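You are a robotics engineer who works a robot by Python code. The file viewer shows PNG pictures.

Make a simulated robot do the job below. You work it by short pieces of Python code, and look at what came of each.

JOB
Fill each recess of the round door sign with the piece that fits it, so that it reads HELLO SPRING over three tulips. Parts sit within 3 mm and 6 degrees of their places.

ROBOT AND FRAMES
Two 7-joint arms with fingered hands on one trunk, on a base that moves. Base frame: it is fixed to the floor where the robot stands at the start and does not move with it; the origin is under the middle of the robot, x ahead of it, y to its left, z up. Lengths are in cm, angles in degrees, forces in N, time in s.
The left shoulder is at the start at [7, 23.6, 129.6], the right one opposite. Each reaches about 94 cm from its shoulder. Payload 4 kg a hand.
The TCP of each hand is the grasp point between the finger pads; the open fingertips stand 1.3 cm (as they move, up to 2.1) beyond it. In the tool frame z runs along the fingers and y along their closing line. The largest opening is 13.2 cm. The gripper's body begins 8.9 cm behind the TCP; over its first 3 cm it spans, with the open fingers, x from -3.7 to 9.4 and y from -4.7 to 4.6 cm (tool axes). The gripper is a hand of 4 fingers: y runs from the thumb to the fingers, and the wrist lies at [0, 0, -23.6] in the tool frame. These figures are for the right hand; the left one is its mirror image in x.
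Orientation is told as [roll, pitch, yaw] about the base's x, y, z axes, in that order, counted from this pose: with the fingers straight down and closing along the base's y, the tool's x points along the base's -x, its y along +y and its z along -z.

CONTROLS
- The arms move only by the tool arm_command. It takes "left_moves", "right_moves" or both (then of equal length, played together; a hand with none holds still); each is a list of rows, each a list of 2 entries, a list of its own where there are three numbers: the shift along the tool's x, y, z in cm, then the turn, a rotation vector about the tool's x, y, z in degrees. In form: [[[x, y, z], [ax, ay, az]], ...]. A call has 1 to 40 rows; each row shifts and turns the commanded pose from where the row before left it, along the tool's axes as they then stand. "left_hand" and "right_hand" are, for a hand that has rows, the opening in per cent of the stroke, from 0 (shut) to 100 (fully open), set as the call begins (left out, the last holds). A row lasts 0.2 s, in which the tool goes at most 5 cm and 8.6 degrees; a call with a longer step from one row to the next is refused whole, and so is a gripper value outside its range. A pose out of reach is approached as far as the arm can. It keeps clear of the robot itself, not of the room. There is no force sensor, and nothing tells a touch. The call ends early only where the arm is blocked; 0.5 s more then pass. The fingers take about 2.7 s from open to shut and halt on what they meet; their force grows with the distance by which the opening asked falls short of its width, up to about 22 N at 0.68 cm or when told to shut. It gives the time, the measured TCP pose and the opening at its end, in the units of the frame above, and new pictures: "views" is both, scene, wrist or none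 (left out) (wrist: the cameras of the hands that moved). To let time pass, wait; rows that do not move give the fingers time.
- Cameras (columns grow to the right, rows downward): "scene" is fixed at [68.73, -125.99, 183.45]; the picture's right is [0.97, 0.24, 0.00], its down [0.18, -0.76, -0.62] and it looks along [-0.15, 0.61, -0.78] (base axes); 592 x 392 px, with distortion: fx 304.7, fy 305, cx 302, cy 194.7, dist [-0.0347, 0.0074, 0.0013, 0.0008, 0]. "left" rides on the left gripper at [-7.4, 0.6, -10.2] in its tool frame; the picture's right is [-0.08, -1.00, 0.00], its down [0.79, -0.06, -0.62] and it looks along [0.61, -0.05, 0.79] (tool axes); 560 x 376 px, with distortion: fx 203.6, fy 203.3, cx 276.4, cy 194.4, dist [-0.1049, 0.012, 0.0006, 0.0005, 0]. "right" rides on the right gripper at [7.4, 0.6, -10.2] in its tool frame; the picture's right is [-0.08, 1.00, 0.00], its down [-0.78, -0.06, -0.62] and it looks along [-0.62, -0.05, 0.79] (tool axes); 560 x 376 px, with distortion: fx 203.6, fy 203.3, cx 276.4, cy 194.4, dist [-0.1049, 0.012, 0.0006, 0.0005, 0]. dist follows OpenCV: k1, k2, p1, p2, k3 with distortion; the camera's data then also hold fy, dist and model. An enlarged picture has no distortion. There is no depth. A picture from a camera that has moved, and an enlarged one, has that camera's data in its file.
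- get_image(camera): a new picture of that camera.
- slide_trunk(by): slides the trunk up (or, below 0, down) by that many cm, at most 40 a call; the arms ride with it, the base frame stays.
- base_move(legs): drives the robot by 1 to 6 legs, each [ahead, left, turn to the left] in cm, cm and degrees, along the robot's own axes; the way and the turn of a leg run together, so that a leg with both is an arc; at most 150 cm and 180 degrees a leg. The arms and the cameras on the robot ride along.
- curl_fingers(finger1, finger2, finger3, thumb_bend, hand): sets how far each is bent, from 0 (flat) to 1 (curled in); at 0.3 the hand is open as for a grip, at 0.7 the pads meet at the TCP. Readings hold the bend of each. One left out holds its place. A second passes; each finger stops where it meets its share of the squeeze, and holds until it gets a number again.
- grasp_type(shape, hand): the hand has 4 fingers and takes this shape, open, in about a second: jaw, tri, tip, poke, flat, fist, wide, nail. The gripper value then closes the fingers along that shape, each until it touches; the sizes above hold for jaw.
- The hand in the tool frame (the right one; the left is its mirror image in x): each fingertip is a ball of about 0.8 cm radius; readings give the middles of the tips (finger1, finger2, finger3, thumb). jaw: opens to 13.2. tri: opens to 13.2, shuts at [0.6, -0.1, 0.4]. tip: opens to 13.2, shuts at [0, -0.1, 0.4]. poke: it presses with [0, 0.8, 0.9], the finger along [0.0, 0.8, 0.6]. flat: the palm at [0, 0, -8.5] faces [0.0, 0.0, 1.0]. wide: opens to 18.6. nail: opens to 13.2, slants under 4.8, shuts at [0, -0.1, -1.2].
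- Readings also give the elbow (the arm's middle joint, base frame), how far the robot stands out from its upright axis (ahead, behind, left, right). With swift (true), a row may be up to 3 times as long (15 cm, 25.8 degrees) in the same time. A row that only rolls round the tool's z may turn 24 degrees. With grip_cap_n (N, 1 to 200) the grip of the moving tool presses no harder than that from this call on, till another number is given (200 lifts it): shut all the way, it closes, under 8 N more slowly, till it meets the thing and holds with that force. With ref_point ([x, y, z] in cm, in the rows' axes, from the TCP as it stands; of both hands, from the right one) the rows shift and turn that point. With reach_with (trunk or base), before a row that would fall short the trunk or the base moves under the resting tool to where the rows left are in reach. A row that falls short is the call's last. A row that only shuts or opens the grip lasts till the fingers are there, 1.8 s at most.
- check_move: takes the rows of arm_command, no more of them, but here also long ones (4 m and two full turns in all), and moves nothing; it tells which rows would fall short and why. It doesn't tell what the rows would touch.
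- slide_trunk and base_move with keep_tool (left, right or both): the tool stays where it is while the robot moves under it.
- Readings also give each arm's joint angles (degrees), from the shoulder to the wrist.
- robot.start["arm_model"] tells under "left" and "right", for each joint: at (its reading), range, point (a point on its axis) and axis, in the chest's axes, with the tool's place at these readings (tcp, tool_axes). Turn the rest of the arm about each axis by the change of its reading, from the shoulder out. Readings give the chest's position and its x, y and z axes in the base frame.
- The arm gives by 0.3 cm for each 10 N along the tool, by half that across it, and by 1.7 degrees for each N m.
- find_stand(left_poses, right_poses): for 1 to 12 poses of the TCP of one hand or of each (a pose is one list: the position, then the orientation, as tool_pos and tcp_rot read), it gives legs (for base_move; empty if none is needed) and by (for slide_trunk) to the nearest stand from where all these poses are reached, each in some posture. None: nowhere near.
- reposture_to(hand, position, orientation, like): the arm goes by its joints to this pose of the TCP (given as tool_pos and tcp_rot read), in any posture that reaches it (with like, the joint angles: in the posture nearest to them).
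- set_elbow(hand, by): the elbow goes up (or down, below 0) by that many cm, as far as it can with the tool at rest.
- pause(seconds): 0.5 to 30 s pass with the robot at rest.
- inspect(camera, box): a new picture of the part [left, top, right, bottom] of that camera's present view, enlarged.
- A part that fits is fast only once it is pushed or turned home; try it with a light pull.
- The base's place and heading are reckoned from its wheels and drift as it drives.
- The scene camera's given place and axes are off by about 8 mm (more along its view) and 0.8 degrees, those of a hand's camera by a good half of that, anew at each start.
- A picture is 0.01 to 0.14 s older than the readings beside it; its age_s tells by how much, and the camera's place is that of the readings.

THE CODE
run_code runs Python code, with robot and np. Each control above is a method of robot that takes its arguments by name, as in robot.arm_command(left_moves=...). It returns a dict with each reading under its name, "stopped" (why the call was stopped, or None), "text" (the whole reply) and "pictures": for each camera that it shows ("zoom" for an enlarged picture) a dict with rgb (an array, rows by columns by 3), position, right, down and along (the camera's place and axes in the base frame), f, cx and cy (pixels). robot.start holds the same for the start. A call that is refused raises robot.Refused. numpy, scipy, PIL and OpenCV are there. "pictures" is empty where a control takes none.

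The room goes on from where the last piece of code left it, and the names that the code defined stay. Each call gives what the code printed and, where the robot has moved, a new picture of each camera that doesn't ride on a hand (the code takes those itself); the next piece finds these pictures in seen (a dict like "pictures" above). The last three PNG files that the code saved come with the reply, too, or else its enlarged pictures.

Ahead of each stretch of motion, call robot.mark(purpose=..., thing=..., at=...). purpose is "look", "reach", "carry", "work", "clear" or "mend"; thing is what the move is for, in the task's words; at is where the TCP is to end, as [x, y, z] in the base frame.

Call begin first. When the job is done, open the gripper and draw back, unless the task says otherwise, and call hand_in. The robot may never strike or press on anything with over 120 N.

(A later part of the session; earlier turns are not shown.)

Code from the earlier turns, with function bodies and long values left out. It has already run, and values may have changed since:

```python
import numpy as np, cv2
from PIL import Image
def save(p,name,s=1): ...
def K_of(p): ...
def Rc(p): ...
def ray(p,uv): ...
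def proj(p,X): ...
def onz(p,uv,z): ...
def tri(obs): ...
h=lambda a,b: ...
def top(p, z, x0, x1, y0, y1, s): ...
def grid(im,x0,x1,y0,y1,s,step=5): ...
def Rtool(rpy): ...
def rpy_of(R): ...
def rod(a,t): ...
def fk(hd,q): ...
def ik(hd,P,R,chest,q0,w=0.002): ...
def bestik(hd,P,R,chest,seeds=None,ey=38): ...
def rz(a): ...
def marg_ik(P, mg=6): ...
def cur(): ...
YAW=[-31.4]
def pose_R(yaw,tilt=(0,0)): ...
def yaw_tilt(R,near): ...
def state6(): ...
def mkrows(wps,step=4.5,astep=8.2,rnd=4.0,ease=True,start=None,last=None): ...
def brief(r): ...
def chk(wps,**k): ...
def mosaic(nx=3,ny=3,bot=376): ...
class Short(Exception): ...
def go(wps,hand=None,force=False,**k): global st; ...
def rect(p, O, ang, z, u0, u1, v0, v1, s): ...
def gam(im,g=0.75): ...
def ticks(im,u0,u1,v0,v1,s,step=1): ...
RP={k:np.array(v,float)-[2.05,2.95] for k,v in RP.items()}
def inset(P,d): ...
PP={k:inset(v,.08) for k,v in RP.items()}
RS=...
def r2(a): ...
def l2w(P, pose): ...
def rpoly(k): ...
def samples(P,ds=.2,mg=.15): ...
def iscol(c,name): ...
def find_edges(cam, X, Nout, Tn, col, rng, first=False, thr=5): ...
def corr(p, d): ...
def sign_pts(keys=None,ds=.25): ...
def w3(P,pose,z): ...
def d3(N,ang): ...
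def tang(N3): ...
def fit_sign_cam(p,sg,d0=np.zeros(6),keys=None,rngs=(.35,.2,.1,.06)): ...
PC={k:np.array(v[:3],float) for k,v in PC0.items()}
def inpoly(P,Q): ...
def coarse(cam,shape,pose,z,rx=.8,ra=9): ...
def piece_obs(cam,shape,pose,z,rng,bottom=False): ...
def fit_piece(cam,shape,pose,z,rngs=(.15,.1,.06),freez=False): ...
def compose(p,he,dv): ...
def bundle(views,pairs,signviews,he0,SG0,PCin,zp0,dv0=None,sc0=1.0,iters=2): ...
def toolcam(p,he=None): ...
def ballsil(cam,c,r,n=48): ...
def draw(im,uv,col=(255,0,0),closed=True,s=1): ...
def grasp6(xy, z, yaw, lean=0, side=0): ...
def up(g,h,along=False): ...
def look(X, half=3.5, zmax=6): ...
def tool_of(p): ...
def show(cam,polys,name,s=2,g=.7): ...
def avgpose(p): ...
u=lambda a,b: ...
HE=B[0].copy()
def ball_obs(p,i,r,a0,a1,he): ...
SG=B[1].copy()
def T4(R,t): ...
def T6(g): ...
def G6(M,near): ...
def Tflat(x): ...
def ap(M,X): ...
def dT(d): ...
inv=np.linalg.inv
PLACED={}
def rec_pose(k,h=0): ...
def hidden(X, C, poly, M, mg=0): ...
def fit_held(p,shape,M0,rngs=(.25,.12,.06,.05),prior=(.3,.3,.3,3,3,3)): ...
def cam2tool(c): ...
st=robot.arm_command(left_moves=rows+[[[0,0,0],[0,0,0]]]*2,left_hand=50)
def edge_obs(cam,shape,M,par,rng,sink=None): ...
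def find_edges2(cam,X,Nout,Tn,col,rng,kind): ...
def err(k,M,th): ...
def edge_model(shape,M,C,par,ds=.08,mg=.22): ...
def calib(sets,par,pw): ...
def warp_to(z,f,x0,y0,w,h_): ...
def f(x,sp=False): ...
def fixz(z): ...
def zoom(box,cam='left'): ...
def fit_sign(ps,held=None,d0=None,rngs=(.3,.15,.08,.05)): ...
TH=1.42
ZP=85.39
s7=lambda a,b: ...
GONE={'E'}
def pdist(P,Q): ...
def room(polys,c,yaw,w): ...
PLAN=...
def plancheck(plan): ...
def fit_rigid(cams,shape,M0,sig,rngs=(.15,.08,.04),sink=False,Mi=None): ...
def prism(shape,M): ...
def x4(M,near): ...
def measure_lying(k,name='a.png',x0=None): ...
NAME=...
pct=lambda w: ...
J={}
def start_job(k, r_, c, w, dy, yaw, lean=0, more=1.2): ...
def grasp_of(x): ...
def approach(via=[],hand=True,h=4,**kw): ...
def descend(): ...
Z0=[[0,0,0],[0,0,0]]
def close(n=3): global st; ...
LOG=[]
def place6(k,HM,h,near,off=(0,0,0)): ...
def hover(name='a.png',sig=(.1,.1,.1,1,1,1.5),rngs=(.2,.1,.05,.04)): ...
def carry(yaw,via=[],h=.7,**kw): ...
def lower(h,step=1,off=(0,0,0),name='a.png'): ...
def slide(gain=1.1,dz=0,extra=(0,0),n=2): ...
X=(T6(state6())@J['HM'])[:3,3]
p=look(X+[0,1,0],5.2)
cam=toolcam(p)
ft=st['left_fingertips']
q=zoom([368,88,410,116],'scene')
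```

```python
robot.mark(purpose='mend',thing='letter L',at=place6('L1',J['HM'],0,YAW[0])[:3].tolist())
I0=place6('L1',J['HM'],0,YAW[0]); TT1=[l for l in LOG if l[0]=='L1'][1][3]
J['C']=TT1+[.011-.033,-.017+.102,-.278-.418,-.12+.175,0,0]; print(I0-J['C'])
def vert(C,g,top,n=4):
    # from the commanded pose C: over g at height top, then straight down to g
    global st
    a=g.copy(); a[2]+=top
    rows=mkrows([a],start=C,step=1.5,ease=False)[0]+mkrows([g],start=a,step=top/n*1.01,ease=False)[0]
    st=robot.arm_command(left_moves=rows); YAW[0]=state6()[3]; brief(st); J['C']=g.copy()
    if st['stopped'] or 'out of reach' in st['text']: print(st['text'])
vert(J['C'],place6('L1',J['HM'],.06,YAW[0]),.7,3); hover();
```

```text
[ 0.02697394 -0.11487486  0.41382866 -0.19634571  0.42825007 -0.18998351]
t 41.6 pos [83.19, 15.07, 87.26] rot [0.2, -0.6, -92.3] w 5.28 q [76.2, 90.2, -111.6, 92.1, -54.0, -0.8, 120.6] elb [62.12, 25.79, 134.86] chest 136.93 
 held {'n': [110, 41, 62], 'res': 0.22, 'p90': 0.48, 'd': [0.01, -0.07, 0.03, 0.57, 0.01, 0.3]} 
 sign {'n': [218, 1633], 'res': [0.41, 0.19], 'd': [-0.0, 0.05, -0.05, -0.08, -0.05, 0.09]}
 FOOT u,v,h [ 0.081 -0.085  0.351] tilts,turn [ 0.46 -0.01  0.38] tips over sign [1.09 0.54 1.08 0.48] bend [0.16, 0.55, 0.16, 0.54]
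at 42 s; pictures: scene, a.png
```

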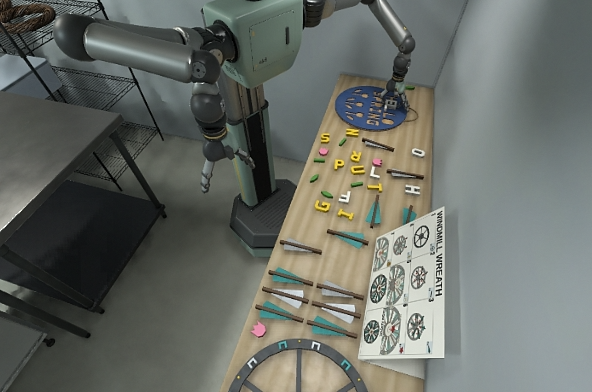

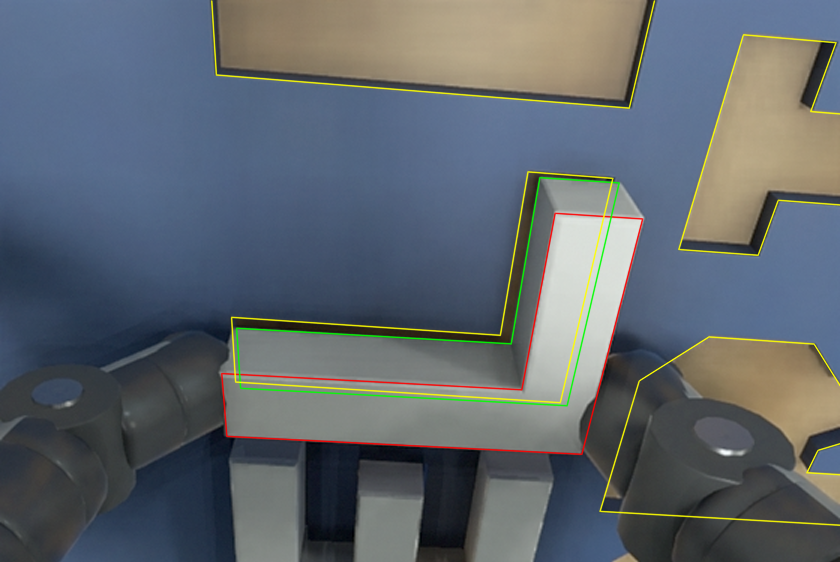

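```python
EX=[]
def step(h,gain=1.0,n=2,hold=0,tilt=True,name='a.png'):
    global st
    t0=J['TT'].copy(); g=place6(J['r'],J['HM'],h,YAW[0]); g[:2]=t0[:2]+gain*(g[:2]-t0[:2])
    if not tilt: g[4:]=t0[4:]
    L=max(np.linalg.norm((g-t0)[:3]),1e-3); rows=mkrows([g],start=t0,step=L/n*1.01,ease=False)[0]+[Z0]*hold
    st=robot.arm_command(left_moves=rows); YAW[0]=state6()[3]; brief(st)
    if st['stopped'] or 'out of reach' in st['text']: print(st['text'])
    e=hover(name); print(' cmd',(g-t0).round(3),'did',(J['TT']-t0).round(3)); EX.append((g-t0,J['TT']-t0,st['left_joint angles'])); return e
step(.08,n=2,hold=1);
```

```text
t 42.3 pos [83.31, 15.16, 86.87] rot [0.0, -0.6, -92.9] w 5.28 q [75.8, 89.6, -111.8, 91.1, -53.5, -0.3, 119.9] elb [62.48, 25.39, 134.79] chest 136.93 
 held {'n': [111, 36, 61], 'res': 0.17, 'p90': 0.38, 'd': [-0.01, -0.02, 0.01, 0.28, -0.01, -0.32]} 
 sign {'n': [180, 1581], 'res': [0.52, 0.21], 'd': [0.09, 0.14, -0.08, -0.02, -0.03, -0.12]}
 FOOT u,v,h [-0.048  0.083  0.023] tilts,turn [ 0.69 -0.08 -0.42] tips over sign [0.74 0.2  0.73 0.15] bend [0.16, 0.55, 0.16, 0.54]
 cmd [ 0.109  0.075 -0.271 -0.375  0.031  0.465] did [ 0.201  0.115 -0.336 -0.485 -0.05   0.065]
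at 42 s; pictures: scene, a.png
```

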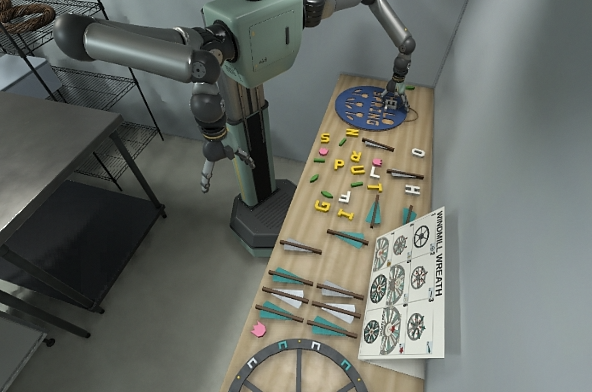

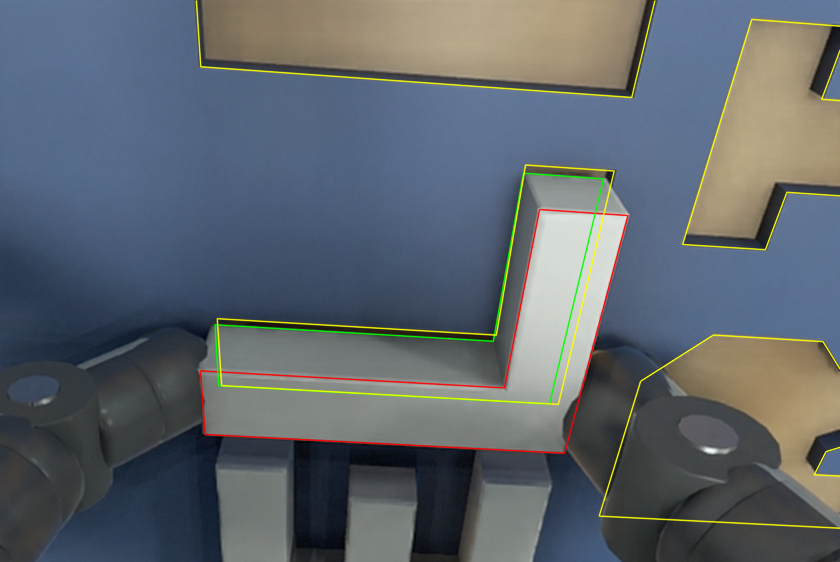

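```python
rd=np.array([(83.59,15.23,87.51),(83.25,15.04,87.23),(83.13,15.14,86.96),(83.32,15.11,86.82),(83.1,15.19,86.95),(83.09,15.2,86.94),(83.19,15.07,87.26),(83.31,15.16,86.87)])
for l,r_ in zip(LOG,rd): print(l[1],l[3].round(3),'read-vision',(r_-l[3][:3]).round(2))
print(st['text'])
```

```text
37.3 [ 83.546  15.149  87.433 267.183  -0.174   0.046] read-vision [0.04 0.08 0.08]
37.8 [ 83.203  15.162  87.24  267.718  -1.051  -0.119] read-vision [ 0.05 -0.12 -0.01]
38.5 [ 83.267  15.074  86.934 267.677  -1.121  -0.246] read-vision [-0.14  0.07  0.03]
39.0 [ 83.259  15.149  86.932 267.625  -1.16   -0.264] read-vision [ 0.06 -0.04 -0.11]
39.7 [ 83.131  15.177  86.941 268.142  -1.17   -0.374] read-vision [-0.03  0.01  0.01]
40.4 [ 83.108  15.192  86.942 268.136  -1.164  -0.402] read-vision [-0.02  0.01 -0.  ]
41.6 [ 83.181  15.067  87.276 267.655  -0.639  -0.206] read-vision [ 0.01  0.   -0.02]
42.3 [ 83.382  15.183  86.94  267.17   -0.689  -0.141] read-vision [-0.07 -0.02 -0.07]
time_s: 42.3
left_tool_pos: [83.31, 15.16, 86.87]
left_tcp_rot: [0.0, -0.6, -92.9]
left_width: 5.28
left_shape: tip
left_bend: [0.16, 0.55, 0.16, 0.54]
left_fingertips: [[-2.33, 8.74, 0.02], [-0.05, 3.43, 0.52], [2.26, 8.73, -0.02], [-0.04, -3.64, 0.38]]
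left_joint angles: [75.8, 89.6, -111.8, 91.1, -53.5, -0.3, 119.9]
left_elbow: [62.48, 25.39, 134.79]
right_tool_pos: [34.54, -74.15, 117.75]
right_tcp_rot: [0.0, 0.1, -31.5]
right_width: 13.2
right_shape: jaw
right_bend: [0.3, 0.3, 0.3, 0.3]
right_fingertips: [[2.33, 7.43, 0.58], [0.0, 7.33, 0.48], [-2.26, 7.37, 0.49], [-0.05, -7.47, 0.38]]
right_joint angles: [-6.5, 117.4, 12.9, 126.7, -77.0, 24.7, 44.2]
right_elbow: [6.01, -71.49, 152.94]
left joints allow a turn about the tool's z of: [290.0, -50.0]
trunk travel left (down, up): [-84.8, 9.2]
robot x, y, heading: [24.09, -19.21, -31.5]
stands out: [43.3, 28.8, 67.9, 62.4]
chest position: [24.11, -19.24, 136.93]
chest axes: [[0.8535, -0.521, -0.0019], [0.521, 0.8535, -0.0006], [0.0019, -0.0005, 1.0]]
at 42 s; pictures: none, as the robot has not moved
```

```python
step(.06,gain=.75,n=1,hold=1,tilt=False);
```

```text
t 42.7 pos [83.23, 15.09, 87.0] rot [0.0, -0.6, -92.3] w 5.28 q [75.8, 89.7, -111.7, 91.3, -53.6, -0.4, 120.5] elb [62.48, 25.39, 134.79] chest 136.93 
 held {'n': [110, 34, 62], 'res': 0.21, 'p90': 0.49, 'd': [0.0, 0.0, -0.02, 0.21, 0.25, 0.07]} 
 sign {'n': [199, 1617], 'res': [0.38, 0.19], 'd': [0.07, -0.05, -0.14, -0.06, -0.13, -0.03]}
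 FOOT u,v,h [ 0.016 -0.001  0.   ] tilts,turn [0.75 0.27 0.06] tips over sign [0.71 0.19 0.71 0.12] bend [0.16, 0.55, 0.16, 0.54]
 cmd [-0.058 -0.035  0.038  0.428  0.     0.   ] did [-0.102 -0.066 -0.005  0.407  0.106  0.139]
at 43 s; pictures: scene, a.png
```

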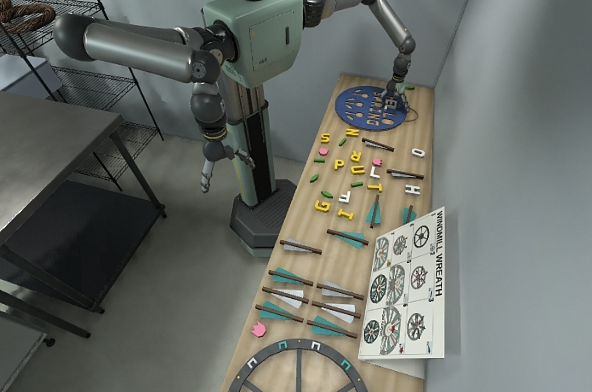

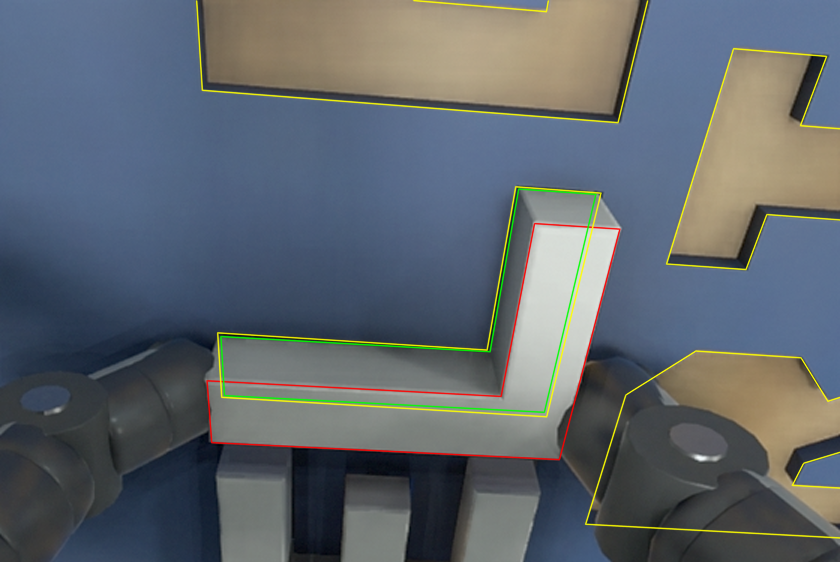

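```python
def seat(k,name='a.png',flip=0):
    sh=RS[k][0]; X=rec_pose(k,-.4)[[0,1,3]]; p1=look(X,4.0); p2=look(X-[0,0,1],10)
    was=k in PLACED; PLACED[k]=True
    d,i2=fit_sign([p1,p2]); cam=corr(corr(p1,HE),d); best=None
    if not was: del PLACED[k]
    for h0 in(-.44,-.2,0):
        M,i1=fit_rigid([cam],sh,Tflat(rec_pose(k,h0)),np.array([.2,.2,.3,3,3,2]),rngs=(.15,.08,.04),sink=True)
        sc=i1['n'][0]+i1['n'][2]*.5-40*i1['res']
        if best is None or sc>best[0]: best=(sc,M,i1)
    _,M,i1=best; e=err(k,M,TH); hs=ap(M,np.c_[PP[sh],np.full(len(PP[sh]),-TH)])[:,2]-SG[3]
    print(' seat',k,e[:3].round(3),e[3:].round(2),'foot heights',hs.min().round(2),hs.max().round(2),i1,i2)
    J['TT']=G6(cam2tool(cam),YAW[0]); J['seatM']=M
    show(cam,[prism(sh,M)[0],(w3(rpoly(k),SG,SG[3]),(255,255,0))],name,1.5)
    return e,hs
def release(more=.55,n=2):
    global st
    robot.mark(purpose='clear',thing=NAME[J['k']],at=(state6()[:3]+[0,0,3.5]).tolist())
    st=robot.arm_command(left_moves=[Z0]*n,left_hand=pct(J['w']+more)); brief(st)
    e,hs=seat(J['r'])
    if hs.max()<-.28: PLACED[J['r']]=True; print('SEATED')
    else: print('NOT SEATED')
release()
```

```text
t 44.4 pos [83.22, 15.1, 87.0] rot [0.1, -0.6, -92.3] w 6.26 q [75.8, 89.7, -111.7, 91.3, -53.6, -0.4, 120.5] elb [62.54, 25.36, 134.94] chest 136.93 
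 seat L1 [ 0.055 -0.009 -0.46 ] [ 0.59  1.25 -0.26] foot heights -0.53 -0.39 {'n': [120, 0, 60], 'res': 0.1, 'p90': 0.28, 'd': [0.09, -0.02, -0.02, 0.59, 1.25, -0.26]} {'n': [141, 1567], 'res': [0.31, 0.18], 'd': [0.06, -0.05, -0.15, -0.08, -0.13, -0.03]}
SEATED
at 44 s; pictures: scene, a.png
```

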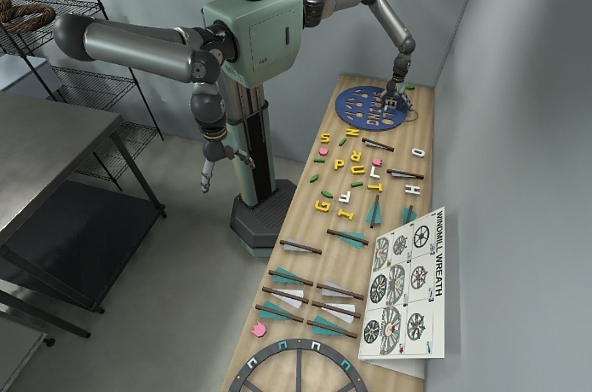

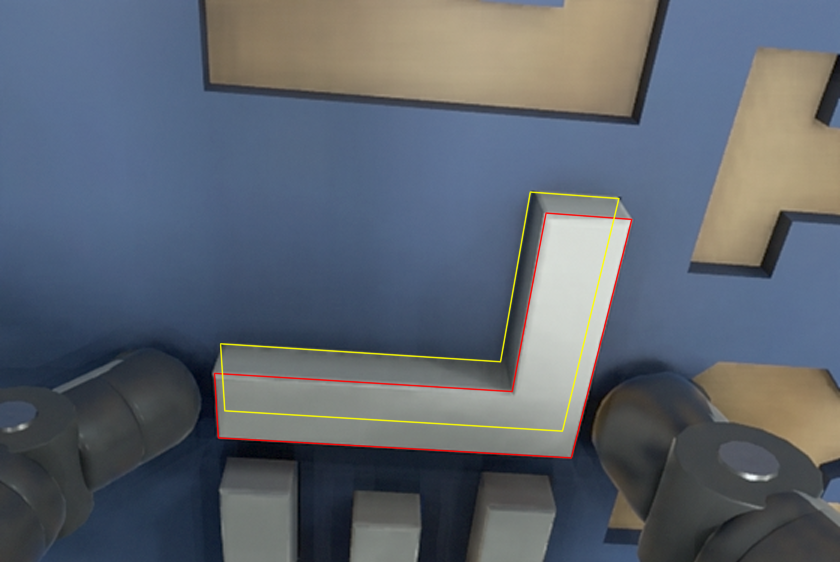

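```python
HG=1.3
def descend():
    assert J['i']['res']<.8 and np.hypot(*(J['x'][:2]-PC[J['k']][:2]))<1.2,'check the fit'
    go([up(grasp_of(J['x']),-.08)],start=J['T'],step=2)
    J['x'],J['T'],J['i']=measure_lying(J['k'],'b.png',J['x']); print('left to go',(grasp_of(J['x'])-J['T']).round(2))
def leave(h=3.8):
    a=state6(); a[2]+=h; return a
start_job(*PLAN[1],84,more=2.2)
approach([leave()],rnd=2); descend()
```

```text
t 50.5 pos [70.18, -25.36, 89.8] rot [0.2, 0.1, 84.2] w 6.21 q [82.9, 40.7, -111.3, 112.1, -67.4, -14.6, 5.0] elb [76.35, -0.16, 132.29] chest 136.87 
piece R [ 70.24 -24.61 -95.99  85.42] {'n': [146, 24, 1], 'res': 0.18, 'p90': 0.48, 'd': [-0.01, -0.04, 0.03, -0.01, -0.0, -0.19]} tool [ 70.23 -25.3   89.78  84.22  -0.05   0.1 ]
move [-0.09 -0.   -4.04 -0.21  0.05 -0.1 ] bend [0.02, 0.51, 0.05, 0.51]
t 51.6 pos [70.02, -25.23, 85.55] rot [0.2, 0.0, 84.2] w 6.21 q [78.2, 39.2, -112.7, 107.1, -63.1, -17.3, 1.2] elb [75.88, -0.37, 129.9] chest 136.87 
piece R [ 70.1  -24.64 -96.05  85.29] {'n': [146, 29, 27], 'res': 0.31, 'p90': 1.0, 'd': [-0.0, 0.05, -0.1, 0.07, 0.02, -0.15]} tool [ 70.08 -25.22  85.51  84.19   0.02   0.16]
left to go [-0.08 -0.11  0.1  -0.24 -0.02 -0.16]
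at 52 s; pictures: scene, a.png, b.png
```

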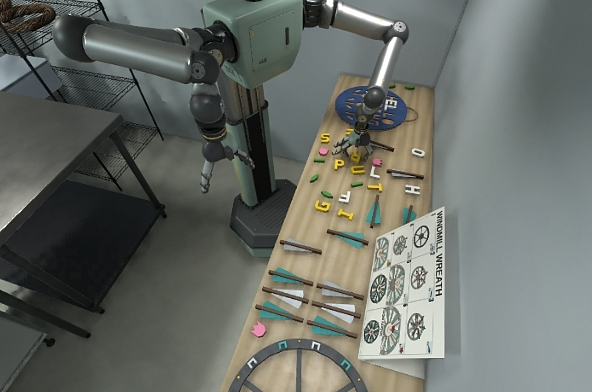

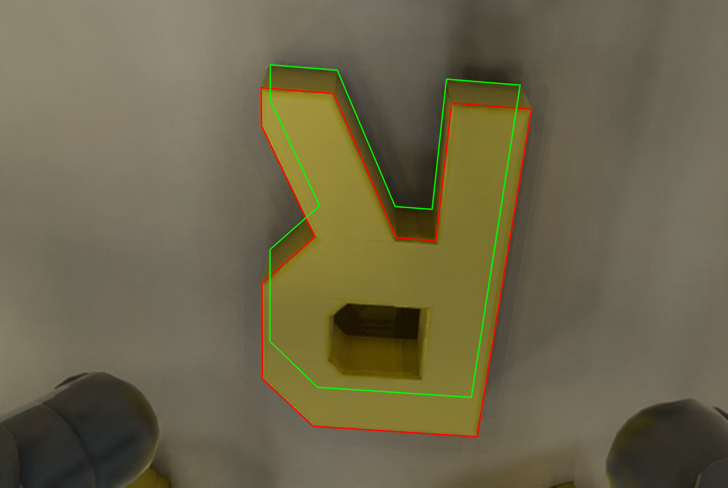

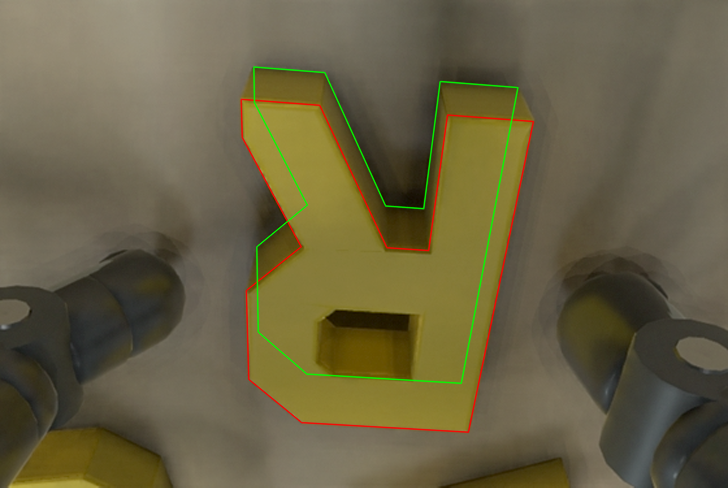

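```python
def iscol(c,name):
    c=np.asarray(c,float); r,g,b=c[...,0],c[...,1],c[...,2]; m=c.max(-1)+1e-6
    if name=='blue': return (b>1.3*r)&(b>1.08*g)&(b>30)
    if name=='yellow': return (b<.6*g)&(r>.93*g)&(g>.7*r)&(r>28)
    if name=='green': return (g>1.15*r)&(g>1.15*b)&(g>18)
    if name=='pink': return (r>1.2*g)&(b>.98*g)&(r>40)
    if name=='white': return (c.min(-1)>.82*m)&(m>55)
def close(n=3,short=.85,cap=7):
    global st
    g=grasp_of(J['x']); assert np.linalg.norm((g-J['T'])[:3])<.5
    rows,Q=mkrows([g],start=J['T'])
    st=robot.arm_command(left_moves=rows+[Z0]*n,left_hand=pct(J['w']-short),grip_cap_n=cap); brief(st); print(st['left_bend'],st['left_fingertips'])
    M0=inv(T6(g))@Tflat(J['x']); p=look(np.r_[J['x'][:2],ZP],3.8); cam=toolcam(p)
    J['HM'],i=fit_rigid([cam],J['sh'],M0,np.array([.3,.3,.12,1,1,3]),rngs=(.3,.15,.08,.04)); show(cam,prism(J['sh'],J['HM']),'b.png',1.3)
    print('in hand',i,'ball middles over foot',(ap(inv(J['HM']),np.array(st['left_fingertips']))[[1,3],2]+TH).round(2))
    GONE.add(J['k'])
    assert st['left_width']<J['w']+.05 and st['left_width']>J['w']-.8 and i['res']<.8
close(); carry(177,h=.8);
```

```text
t 52.9 pos [70.15, -25.42, 85.75] rot [0.3, 0.0, 83.7] w 3.68 q [78.3, 39.0, -112.7, 107.1, -63.3, -17.3, 1.0] elb [76.17, -0.66, 130.02] chest 136.87 
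[0.02, 0.59, 0.01, 0.58] [[-2.29, 10.1, -1.12], [-0.03, 2.54, 0.55], [2.38, 10.08, -1.06], [0.02, -2.87, 0.36]]
in hand {'n': [140, 62, 30], 'res': 0.28, 'p90': 1.68, 'd': [-0.03, -0.03, 0.01, 0.25, 0.08, 0.65]} ball middles over foot [1.18 1.36]
t 56.2 pos [76.5, 16.92, 87.87] rot [0.1, 0.3, 176.8] w 3.65 q [79.7, 100.7, -116.3, 104.0, -53.6, -6.5, 29.0] elb [56.83, 28.71, 135.85] chest 136.82 
 held {'n': [127, 74, 30], 'res': 0.25, 'p90': 0.91, 'd': [-0.09, -0.0, 0.06, 0.55, 0.08, -0.02]} 
 sign {'n': [184, 1253], 'res': [0.74, 0.23], 'd': [-0.08, -0.14, -0.07, 0.16, 0.02, 0.04]}
 FOOT u,v,h [-0.368 -0.296  0.733] tilts,turn [ 0.95  0.12 -0.  ] tips over sign [1.3  1.06 1.43 1.19] bend [0.24, 0.6, 0.19, 0.58]
at 56 s; pictures: scene, b.png, a.png
```

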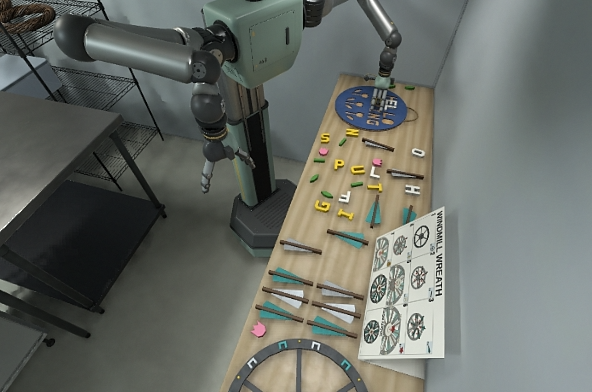

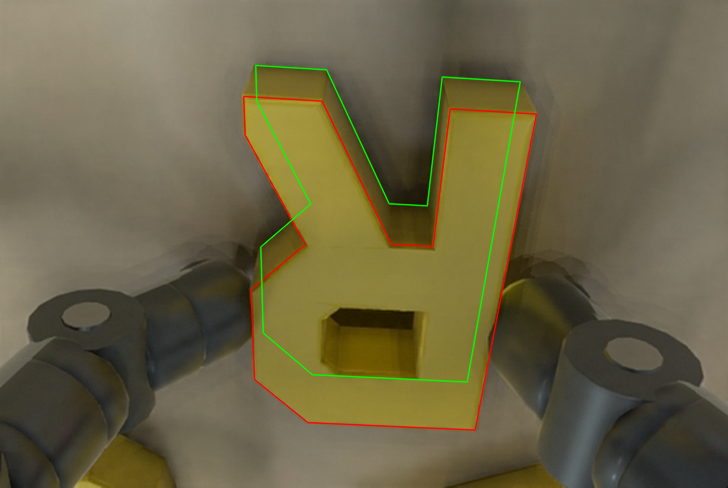

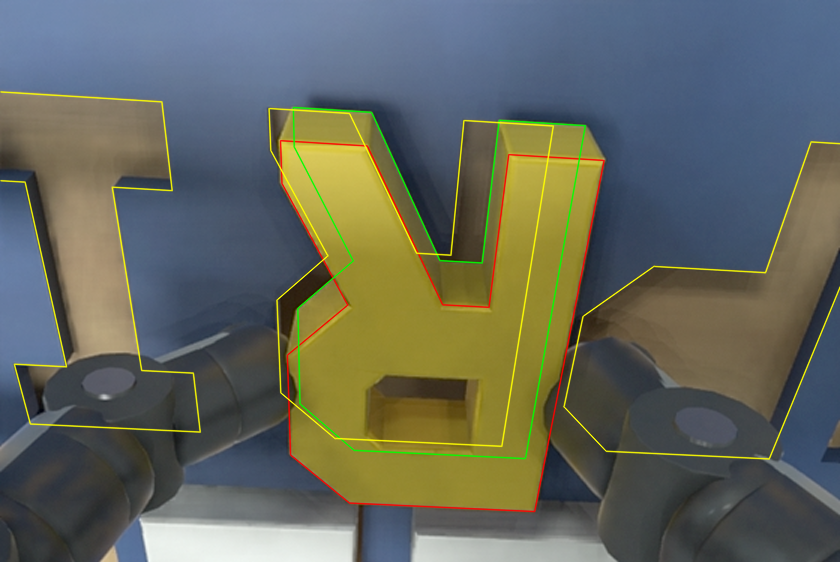

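```python
def step(h,gain=1.0,n=2,hold=0,tilt=True,name='a.png',first=False):
    global st
    t0=J['TT'].copy(); g=place6(J['r'],J['HM'],h,YAW[0]); g[:2]=t0[:2]+gain*(g[:2]-t0[:2])
    if not tilt:
        e=J['e']; g=t0.copy(); c=(T6(t0)@J['HM'])[:3,3]; dxy=r2(rec_pose(J['r'])[2]-90)@(-gain*e[:2])
        g=G6(T4(np.eye(3),np.r_[c[:2]+dxy,c[2]+h-e[2]])@T4(rz(-e[5]*min(1,gain+.2)),[0,0,0])@T4(np.eye(3),-c)@T6(t0),YAW[0])
    if first:
        a=g.copy(); a[2]=t0[2]-.2*(t0[2]-g[2]); rows=mkrows([a],start=t0,ease=False)[0]+mkrows([g],start=a,step=(a[2]-g[2])/n*1.01,ease=False)[0]
    else:
        L=max(np.linalg.norm((g-t0)[:3]),1e-3); rows=mkrows([g],start=t0,step=L/n*1.01,ease=False)[0]
    st=robot.arm_command(left_moves=rows+[Z0]*hold); YAW[0]=state6()[3]; brief(st)
    if st['stopped'] or 'out of reach' in st['text']: print(st['text'])
    e=hover(name); print(' cmd',(g-t0).round(3),'did',(J['TT']-t0).round(3),'worst overlap',round(overlap(),3)); EX.append((g-t0,J['TT']-t0,st['left_joint angles'])); return e
def overlap():
    e=J['e']; P=inset(PP[J['sh']],-.023)@r2(e[5]).T+e[:2]; return float(pdist(inset(RP[J['sh']],.007),P).max())
step(.15,first=True,hold=1);
```

```text
t 58.0 pos [76.72, 16.43, 87.15] rot [0.4, -0.6, 176.8] w 3.65 q [79.2, 98.6, -116.8, 102.5, -53.1, -5.4, 29.8] elb [57.76, 28.29, 135.98] chest 136.82 
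 held {'n': [128, 65, 30], 'res': 0.19, 'p90': 0.94, 'd': [0.0, 0.01, -0.0, 0.12, -0.04, -0.02]} 
 sign {'n': [146, 1186], 'res': [0.48, 0.23], 'd': [-0.07, -0.03, -0.14, -0.03, 0.13, 0.02]}
 FOOT u,v,h [ 0.174 -0.058  0.086] tilts,turn [ 0.22 -0.18 -0.06] tips over sign [0.72 0.42 0.78 0.52] bend [0.24, 0.6, 0.19, 0.58]
 cmd [ 0.308 -0.379 -0.594  0.003 -0.077  0.957] did [ 0.228 -0.545 -0.652 -0.04  -0.222  0.855] worst overlap 0.13
at 58 s; pictures: scene, a.png
```

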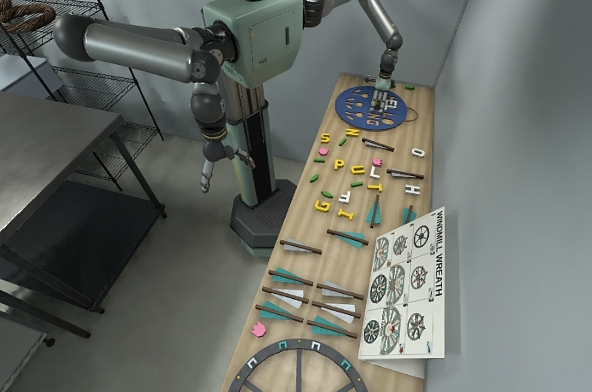

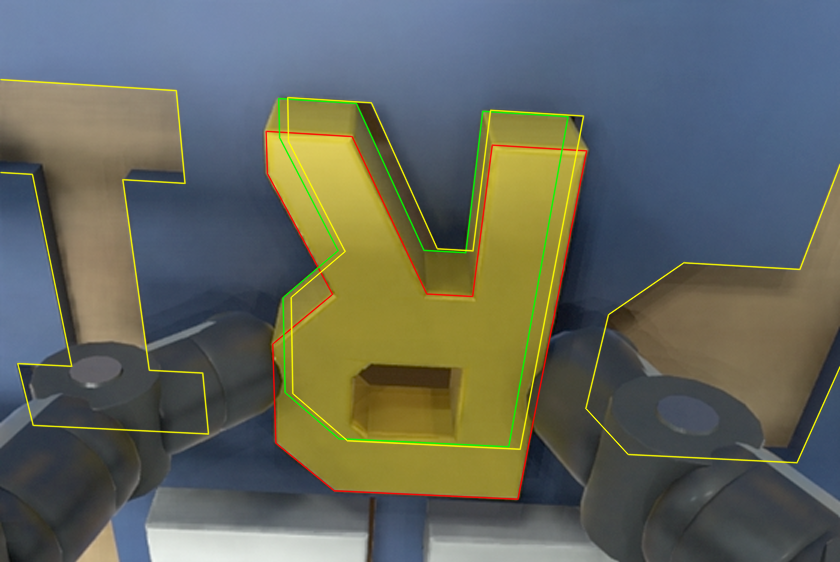

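```python
step(.03,gain=.65,n=1,hold=1,tilt=False);
```

```text
t 58.5 pos [76.88, 16.57, 87.14] rot [0.4, -0.6, 176.8] w 3.65 q [79.1, 98.6, -116.8, 102.3, -53.1, -5.2, 29.6] elb [57.76, 28.29, 135.98] chest 136.83 
 held {'n': [127, 70, 30], 'res': 0.25, 'p90': 0.87, 'd': [-0.0, -0.01, 0.01, -0.09, -0.15, 0.02]} 
 sign {'n': [148, 1189], 'res': [0.34, 0.23], 'd': [-0.09, -0.12, 0.0, 0.1, -0.04, -0.03]}
 FOOT u,v,h [ 0.082 -0.005  0.107] tilts,turn [ 0.12 -0.36 -0.02] tips over sign [0.73 0.43 0.8  0.53] bend [0.24, 0.6, 0.19, 0.58]
 cmd [ 0.042  0.112 -0.056  0.048 -0.001 -0.   ] did [ 0.067  0.092  0.014  0.017 -0.021  0.017] worst overlap 0.033
at 59 s; pictures: scene, a.png
```

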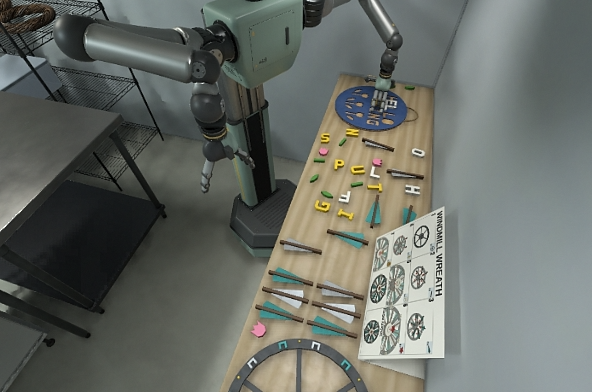

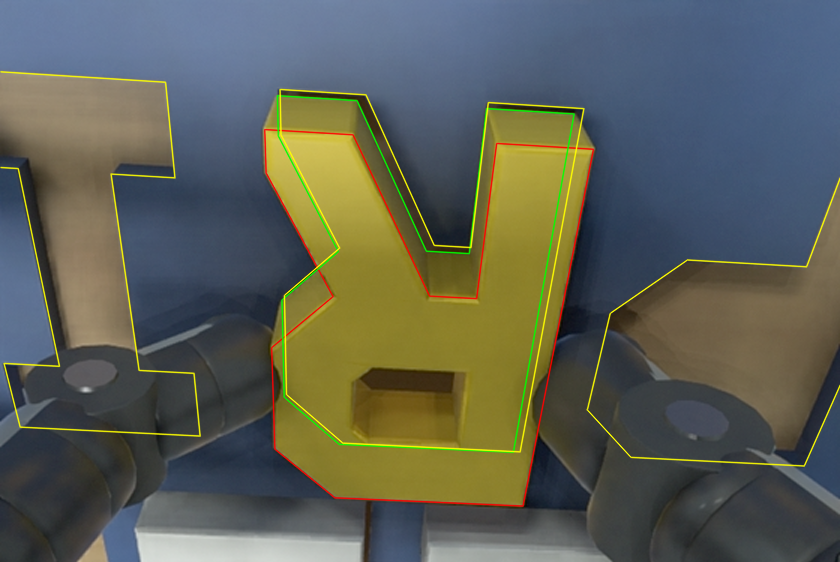

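```python
step(-.15,gain=.9,n=1,hold=1,tilt=False,first=True);
```

```text
t 59.2 pos [76.86, 16.5, 87.12] rot [0.4, -0.7, 176.8] w 3.65 q [78.9, 98.4, -117.0, 102.1, -52.7, -5.2, 29.5] elb [57.74, 28.02, 136.16] chest 136.83 
 held {'n': [127, 0, 30], 'res': 0.26, 'p90': 1.21, 'd': [-0.0, 0.02, -0.02, 0.05, 0.14, -0.05]} 
 sign {'n': [117, 1144], 'res': [0.4, 0.22], 'd': [-0.03, -0.04, 0.06, -0.01, 0.01, 0.05]}
 FOOT u,v,h [ 0.022 -0.013 -0.104] tilts,turn [ 0.17 -0.22 -0.11] tips over sign [0.54 0.24 0.61 0.34] bend [0.24, 0.6, 0.19, 0.58]
 cmd [ 0.008  0.074 -0.257  0.022 -0.    -0.   ] did [-0.024  0.057 -0.195 -0.041 -0.004  0.004] worst overlap -0.022
at 59 s; pictures: scene, a.png
```

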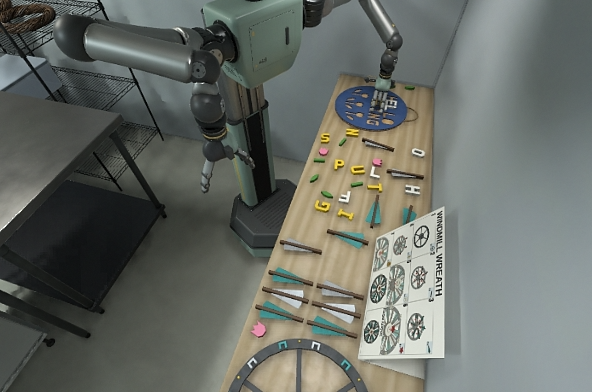

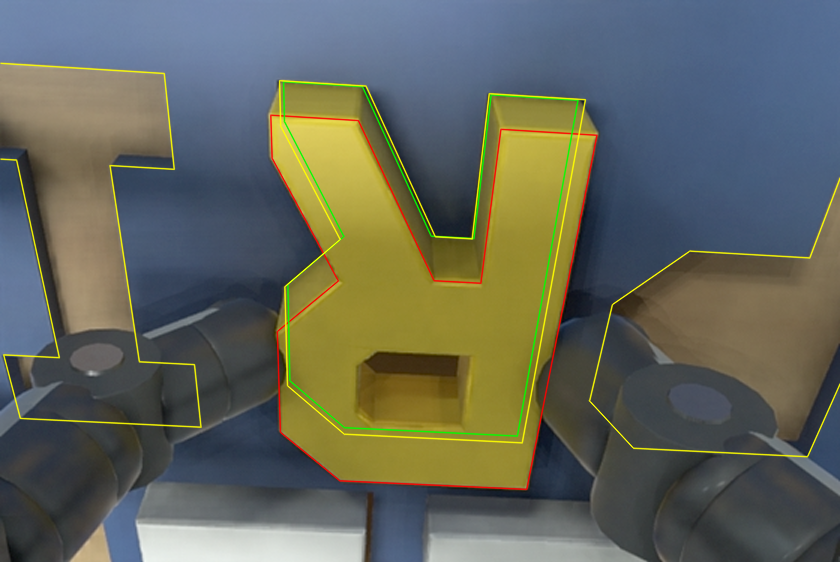

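```python
release(); assert 'R' in PLACED
HG=1.36
def descend():
    assert J['i']['res']<.8 and np.hypot(*(J['x'][:2]-PC[J['k']][:2]))<1.2,'check the fit'
    go([grasp_of(J['x'])],start=J['T'],step=2)
    J['x'],J['T'],J['i']=measure_lying(J['k'],'b.png',J['x']); print('left to go',(grasp_of(J['x'])-J['T']).round(2))
start_job(*PLAN[2],185); J['side']=0
print(pose_R(90,np.array([0,-1.])*1)[:,1])
approach([leave()],rnd=2); descend()
```

```text
t 60.9 pos [76.86, 16.51, 87.13] rot [0.4, -0.6, 176.8] w 4.54 q [78.9, 98.4, -117.0, 102.1, -52.7, -5.2, 29.5] elb [57.74, 28.02, 136.16] chest 136.83 
 seat R [ 0.024  0.017 -0.441] [ 0.31  0.22 -0.36] foot heights -0.46 -0.42 {'n': [146, 0, 30], 'res': 0.28, 'p90': 0.74, 'd': [0.03, 0.01, -0.0, 0.31, 0.22, -0.36]} {'n': [108, 1174], 'res': [0.43, 0.23], 'd': [-0.03, -0.04, 0.06, -0.01, 0.03, 0.06]}
SEATED
[-0.9998477   0.         -0.01745241]
t 64.7 pos [62.55, -31.93, 89.62] rot [-0.2, 0.1, -174.5] w 6.86 q [79.3, 26.2, -107.9, 112.1, -72.5, -17.4, 121.6] elb [75.84, -8.53, 129.78] chest 136.81 
piece P [ 63.8  -31.53  95.14  85.37] {'n': [102, 78, 67], 'res': 0.26, 'p90': 0.68, 'd': [-0.03, -0.01, -0.02, 0.01, -0.01, -0.07]} tool [ 62.54 -31.86  89.58 185.52   0.24  -0.04]
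move [ 0.01  0.18 -3.83 -0.38 -0.24  0.04] bend [0.01, 0.49, 0.01, 0.49]
t 65.9 pos [62.45, -31.57, 85.64] rot [-0.1, -0.3, -175.1] w 6.86 q [75.1, 26.1, -109.7, 107.8, -68.4, -20.4, 116.4] elb [75.14, -8.27, 127.4] chest 136.82 
piece P [ 63.74 -31.51  95.07  85.33] {'n': [120, 67, 67], 'res': 0.28, 'p90': 0.82, 'd': [0.0, 0.0, -0.06, 0.07, -0.05, -0.06]} tool [ 62.51 -31.48  85.69 184.99   0.09   0.32]
left to go [-0.01 -0.17  0.01  0.08 -0.09 -0.32]
at 66 s; pictures: scene, a.png, b.png
```

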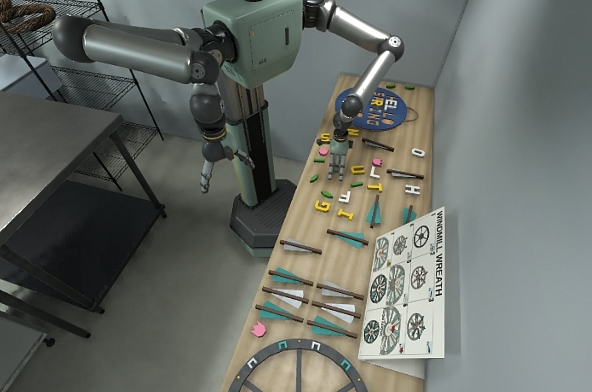

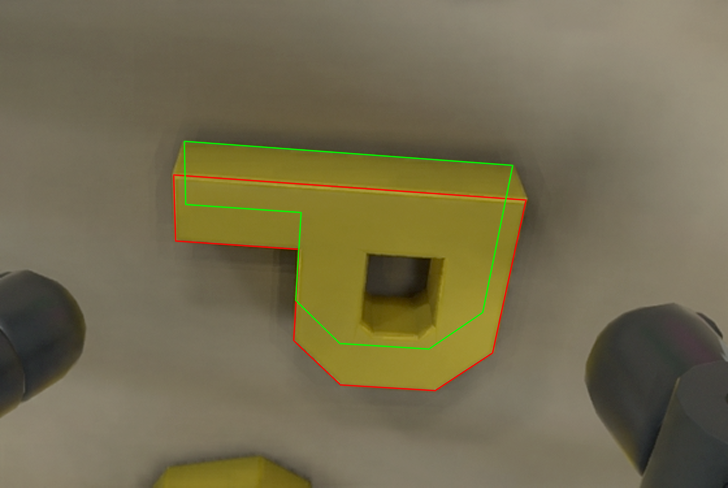

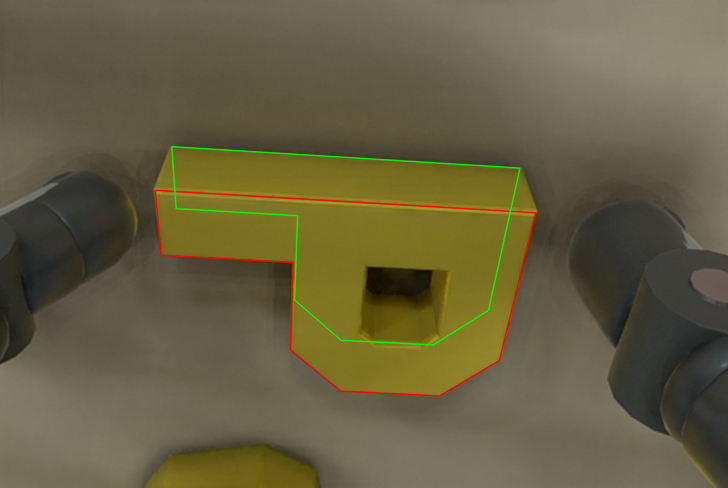

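```python
def inhand(g):
    M0=inv(T6(g))@Tflat(J['x']); p=look(np.r_[J['x'][:2],ZP],3.8); cam=toolcam(p)
    J['HM'],i=fit_rigid([cam],J['sh'],M0,np.array([.3,.3,.12,1,1,3]),rngs=(.3,.15,.08,.04)); show(cam,prism(J['sh'],J['HM']),'b.png',1.3)
    ft=np.array(st['left_fingertips']); w=ft[1,1]-ft[3,1]-1.74
    print('in hand',i,'ball middles over foot',(ap(inv(J['HM']),ft)[[1,3],2]+TH).round(2),'gap',round(w,2),st['left_bend'])
    GONE.add(J['k'])
    assert J['w']-.8<w<J['w']-.05 and i['res']<.8
def close2():
    global st
    st=robot.curl_fingers(finger1=0,finger2=.72,finger3=0,thumb_bend=.72,hand='left'); brief(st); inhand(J['T'])
close2(); carry(87,h=1.1);
```

```text
t 67.2 pos [62.44, -31.6, 85.65] rot [0.0, -0.3, -175.1] w 12.49 q [75.2, 26.1, -109.7, 107.8, -68.4, -20.4, 116.4] elb [75.14, -8.27, 127.4] chest 136.81 
in hand {'n': [114, 67, 67], 'res': 0.23, 'p90': 0.61, 'd': [0.03, -0.11, -0.02, 0.74, -0.2, 0.22]} ball middles over foot [1.18 1.28] gap 5.47 [0.0, 0.52, 0.01, 0.57]
t 71.4 pos [76.72, 23.27, 88.31] rot [0.5, -0.5, 87.4] w 12.46 q [82.0, 104.2, -117.4, 96.7, -55.4, -2.4, -69.7] elb [54.6, 29.62, 135.92] chest 136.72 
 held {'n': [111, 67, 67], 'res': 0.23, 'p90': 1.14, 'd': [0.02, -0.02, -0.06, -0.1, 0.39, -0.14]} 
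 sign {'n': [208, 1392], 'res': [0.61, 0.2], 'd': [-0.17, -0.12, -0.05, 0.01, -0.02, 0.02]}
 FOOT u,v,h [-0.188  0.042  1.084] tilts,turn [0.08 0.53 0.02] tips over sign [3.4  1.51 3.49 1.47] bend [0.0, 0.51, 0.0, 0.58]
at 71 s; pictures: scene, b.png, a.png
```

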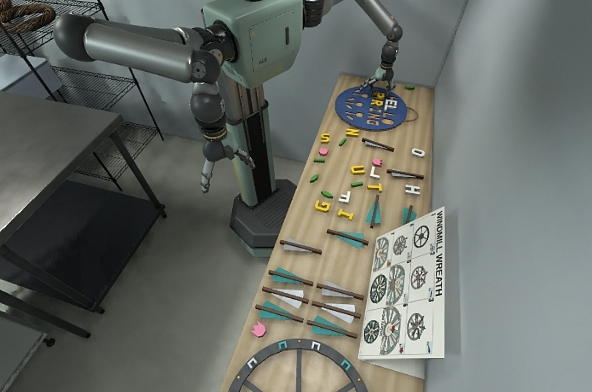

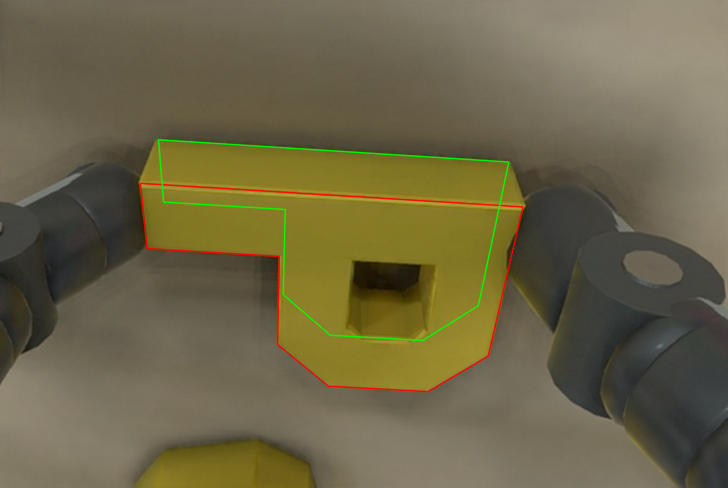

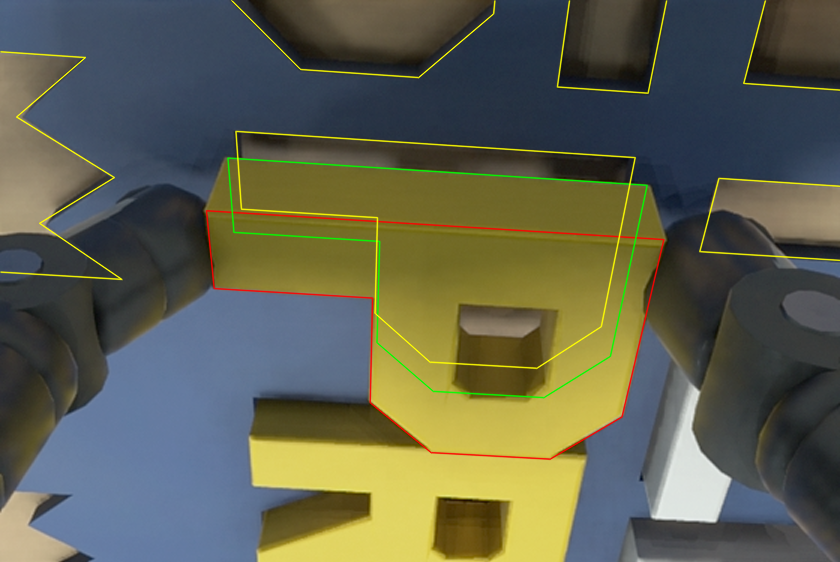

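```python
def insert(maxn=4,deep=-.2):
    e=J['e']
    if e[2]>.4: e=step(.2,gain=.85,first=True,hold=1)
    for i in range(maxn):
        if e[2]<-.06: print('IN'); return True
        far=max(abs(e[0]),abs(e[1]))
        if e[2]<.06:
            if overlap()<-.015: print('AT RIM, CENTRED'); return True
            if i>0: print('ON RIM'); return False
        if far>.14 or abs(e[5])>.9: e=step(.15,gain=.75,n=1,hold=1,tilt=False)
        else: e=step(deep,gain=.85,n=1,hold=1,tilt=False,first=True)
    return e[2]<-.06
ok=insert()
```

```text
t 73.0 pos [76.62, 23.17, 87.5] rot [0.5, -0.1, 87.3] w 12.46 q [81.4, 103.6, -119.0, 96.2, -53.0, -1.8, -69.6] elb [55.48, 29.54, 136.27] chest 136.72 
 held {'n': [111, 67, 67], 'res': 0.18, 'p90': 0.5, 'd': [0.01, 0.0, -0.02, 0.07, 0.54, 0.04]} 
 sign {'n': [110, 1271], 'res': [0.91, 0.21], 'd': [-0.06, 0.02, -0.12, 0.07, -0.07, 0.16]}
 FOOT u,v,h [-0.06  -0.146  0.166] tilts,turn [0.21 0.55 0.06] tips over sign [2.46 0.6  2.58 0.56] bend [0.0, 0.51, 0.0, 0.58]
 cmd [-0.04  -0.143 -0.897 -0.024 -0.529  0.102] did [-0.2   -0.108 -0.914 -0.    -0.521 -0.036] worst overlap 0.098
t 73.5 pos [76.65, 23.0, 87.43] rot [0.5, -0.2, 87.3] w 12.46 q [81.4, 103.3, -118.9, 96.1, -53.1, -1.8, -69.5] elb [55.41, 29.38, 136.23] chest 136.72 
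 held {'n': [111, 67, 67], 'res': 0.16, 'p90': 0.65, 'd': [-0.0, -0.0, 0.0, 0.15, 0.13, 0.05]} 
 sign {'n': [105, 1225], 'res': [0.76, 0.22], 'd': [-0.11, -0.1, -0.11, -0.13, -0.06, 0.08]}
 FOOT u,v,h [ 0.013 -0.006  0.185] tilts,turn [0.39 0.69 0.14] tips over sign [2.47 0.61 2.6  0.58] bend [0.0, 0.51, 0.0, 0.58]
 cmd [ 0.108 -0.05  -0.016 -0.061  0.    -0.   ] did [ 0.135 -0.083  0.018  0.02   0.006 -0.023] worst overlap -0.03
t 74.2 pos [76.72, 22.92, 87.1] rot [1.0, 0.0, 86.9] w 12.46 q [81.1, 102.5, -119.3, 95.3, -52.8, -1.1, -69.8] elb [55.88, 29.16, 136.23] chest 136.72 
 held {'n': [111, 0, 67], 'res': 0.33, 'p90': 0.71, 'd': [-0.03, -0.0, 0.07, 0.32, -2.19, -0.08]} 
 sign {'n': [86, 1180], 'res': [0.78, 0.21], 'd': [-0.09, -0.06, 0.03, -0.02, 0.01, 0.04]}
 FOOT u,v,h [ 0.089 -0.036 -0.085] tilts,turn [ 0.12 -1.65 -0.44] tips over sign [2.23 0.31 2.36 0.2 ] bend [0.0, 0.51, 0.0, 0.58]
 cmd [ 0.009  0.01  -0.385 -0.137  0.001 -0.   ] did [-0.008 -0.045 -0.344 -0.494 -0.106  0.588] worst overlap 0.054
IN
at 74 s; pictures: scene, a.png
```

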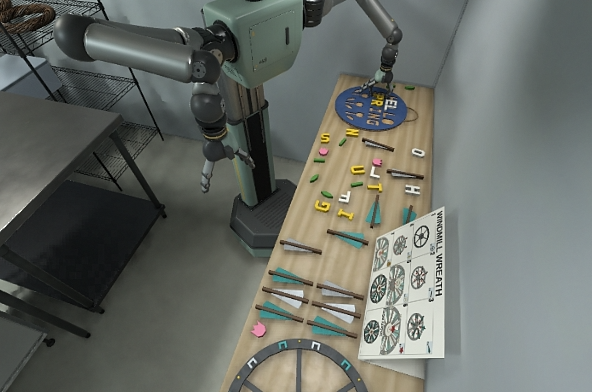

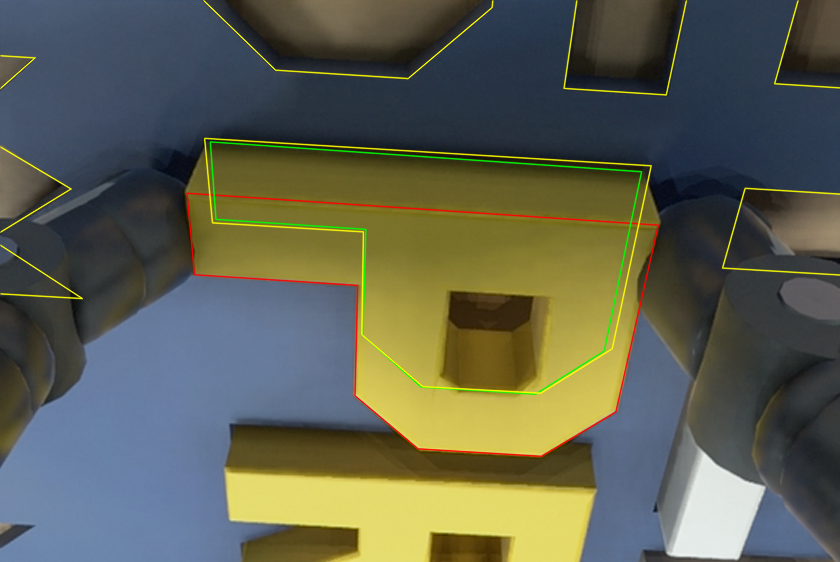

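```python
def lows():
    M=T6(J['TT'])@J['HM']; P=PP[J['sh']]; hs=ap(M,np.c_[P,np.full(len(P),-TH)])[:,2]-SG[3]; return hs.min(),hs.max()
step(J['e'][2],gain=1.2,n=2,hold=1,tilt=False); print(lows())
```

```text
t 74.9 pos [76.62, 23.08, 87.24] rot [0.5, -0.2, 87.6] w 12.46 q [81.0, 102.8, -119.4, 95.6, -52.3, -1.5, -69.4] elb [55.69, 29.6, 135.91] chest 136.72 
 held {'n': [111, 0, 67], 'res': 0.3, 'p90': 0.76, 'd': [0.01, 0.01, -0.06, -0.5, 1.4, 0.25]} 
 sign {'n': [90, 1224], 'res': [0.74, 0.21], 'd': [-0.06, 0.03, 0.02, -0.0, 0.01, 0.13]}
 FOOT u,v,h [-0.006 -0.043 -0.181] tilts,turn [ 0.12 -0.08  0.31] tips over sign [2.11 0.24 2.24 0.2 ] bend [0.0, 0.51, 0.0, 0.58]
 cmd [ 0.039  0.108  0.     0.436 -0.007  0.   ] did [-0.024  0.073 -0.03   0.501  0.137 -0.506] worst overlap 0.003
(np.float64(-0.1895446258123883), np.float64(-0.17311841234612757))
at 75 s; pictures: scene, a.png
```

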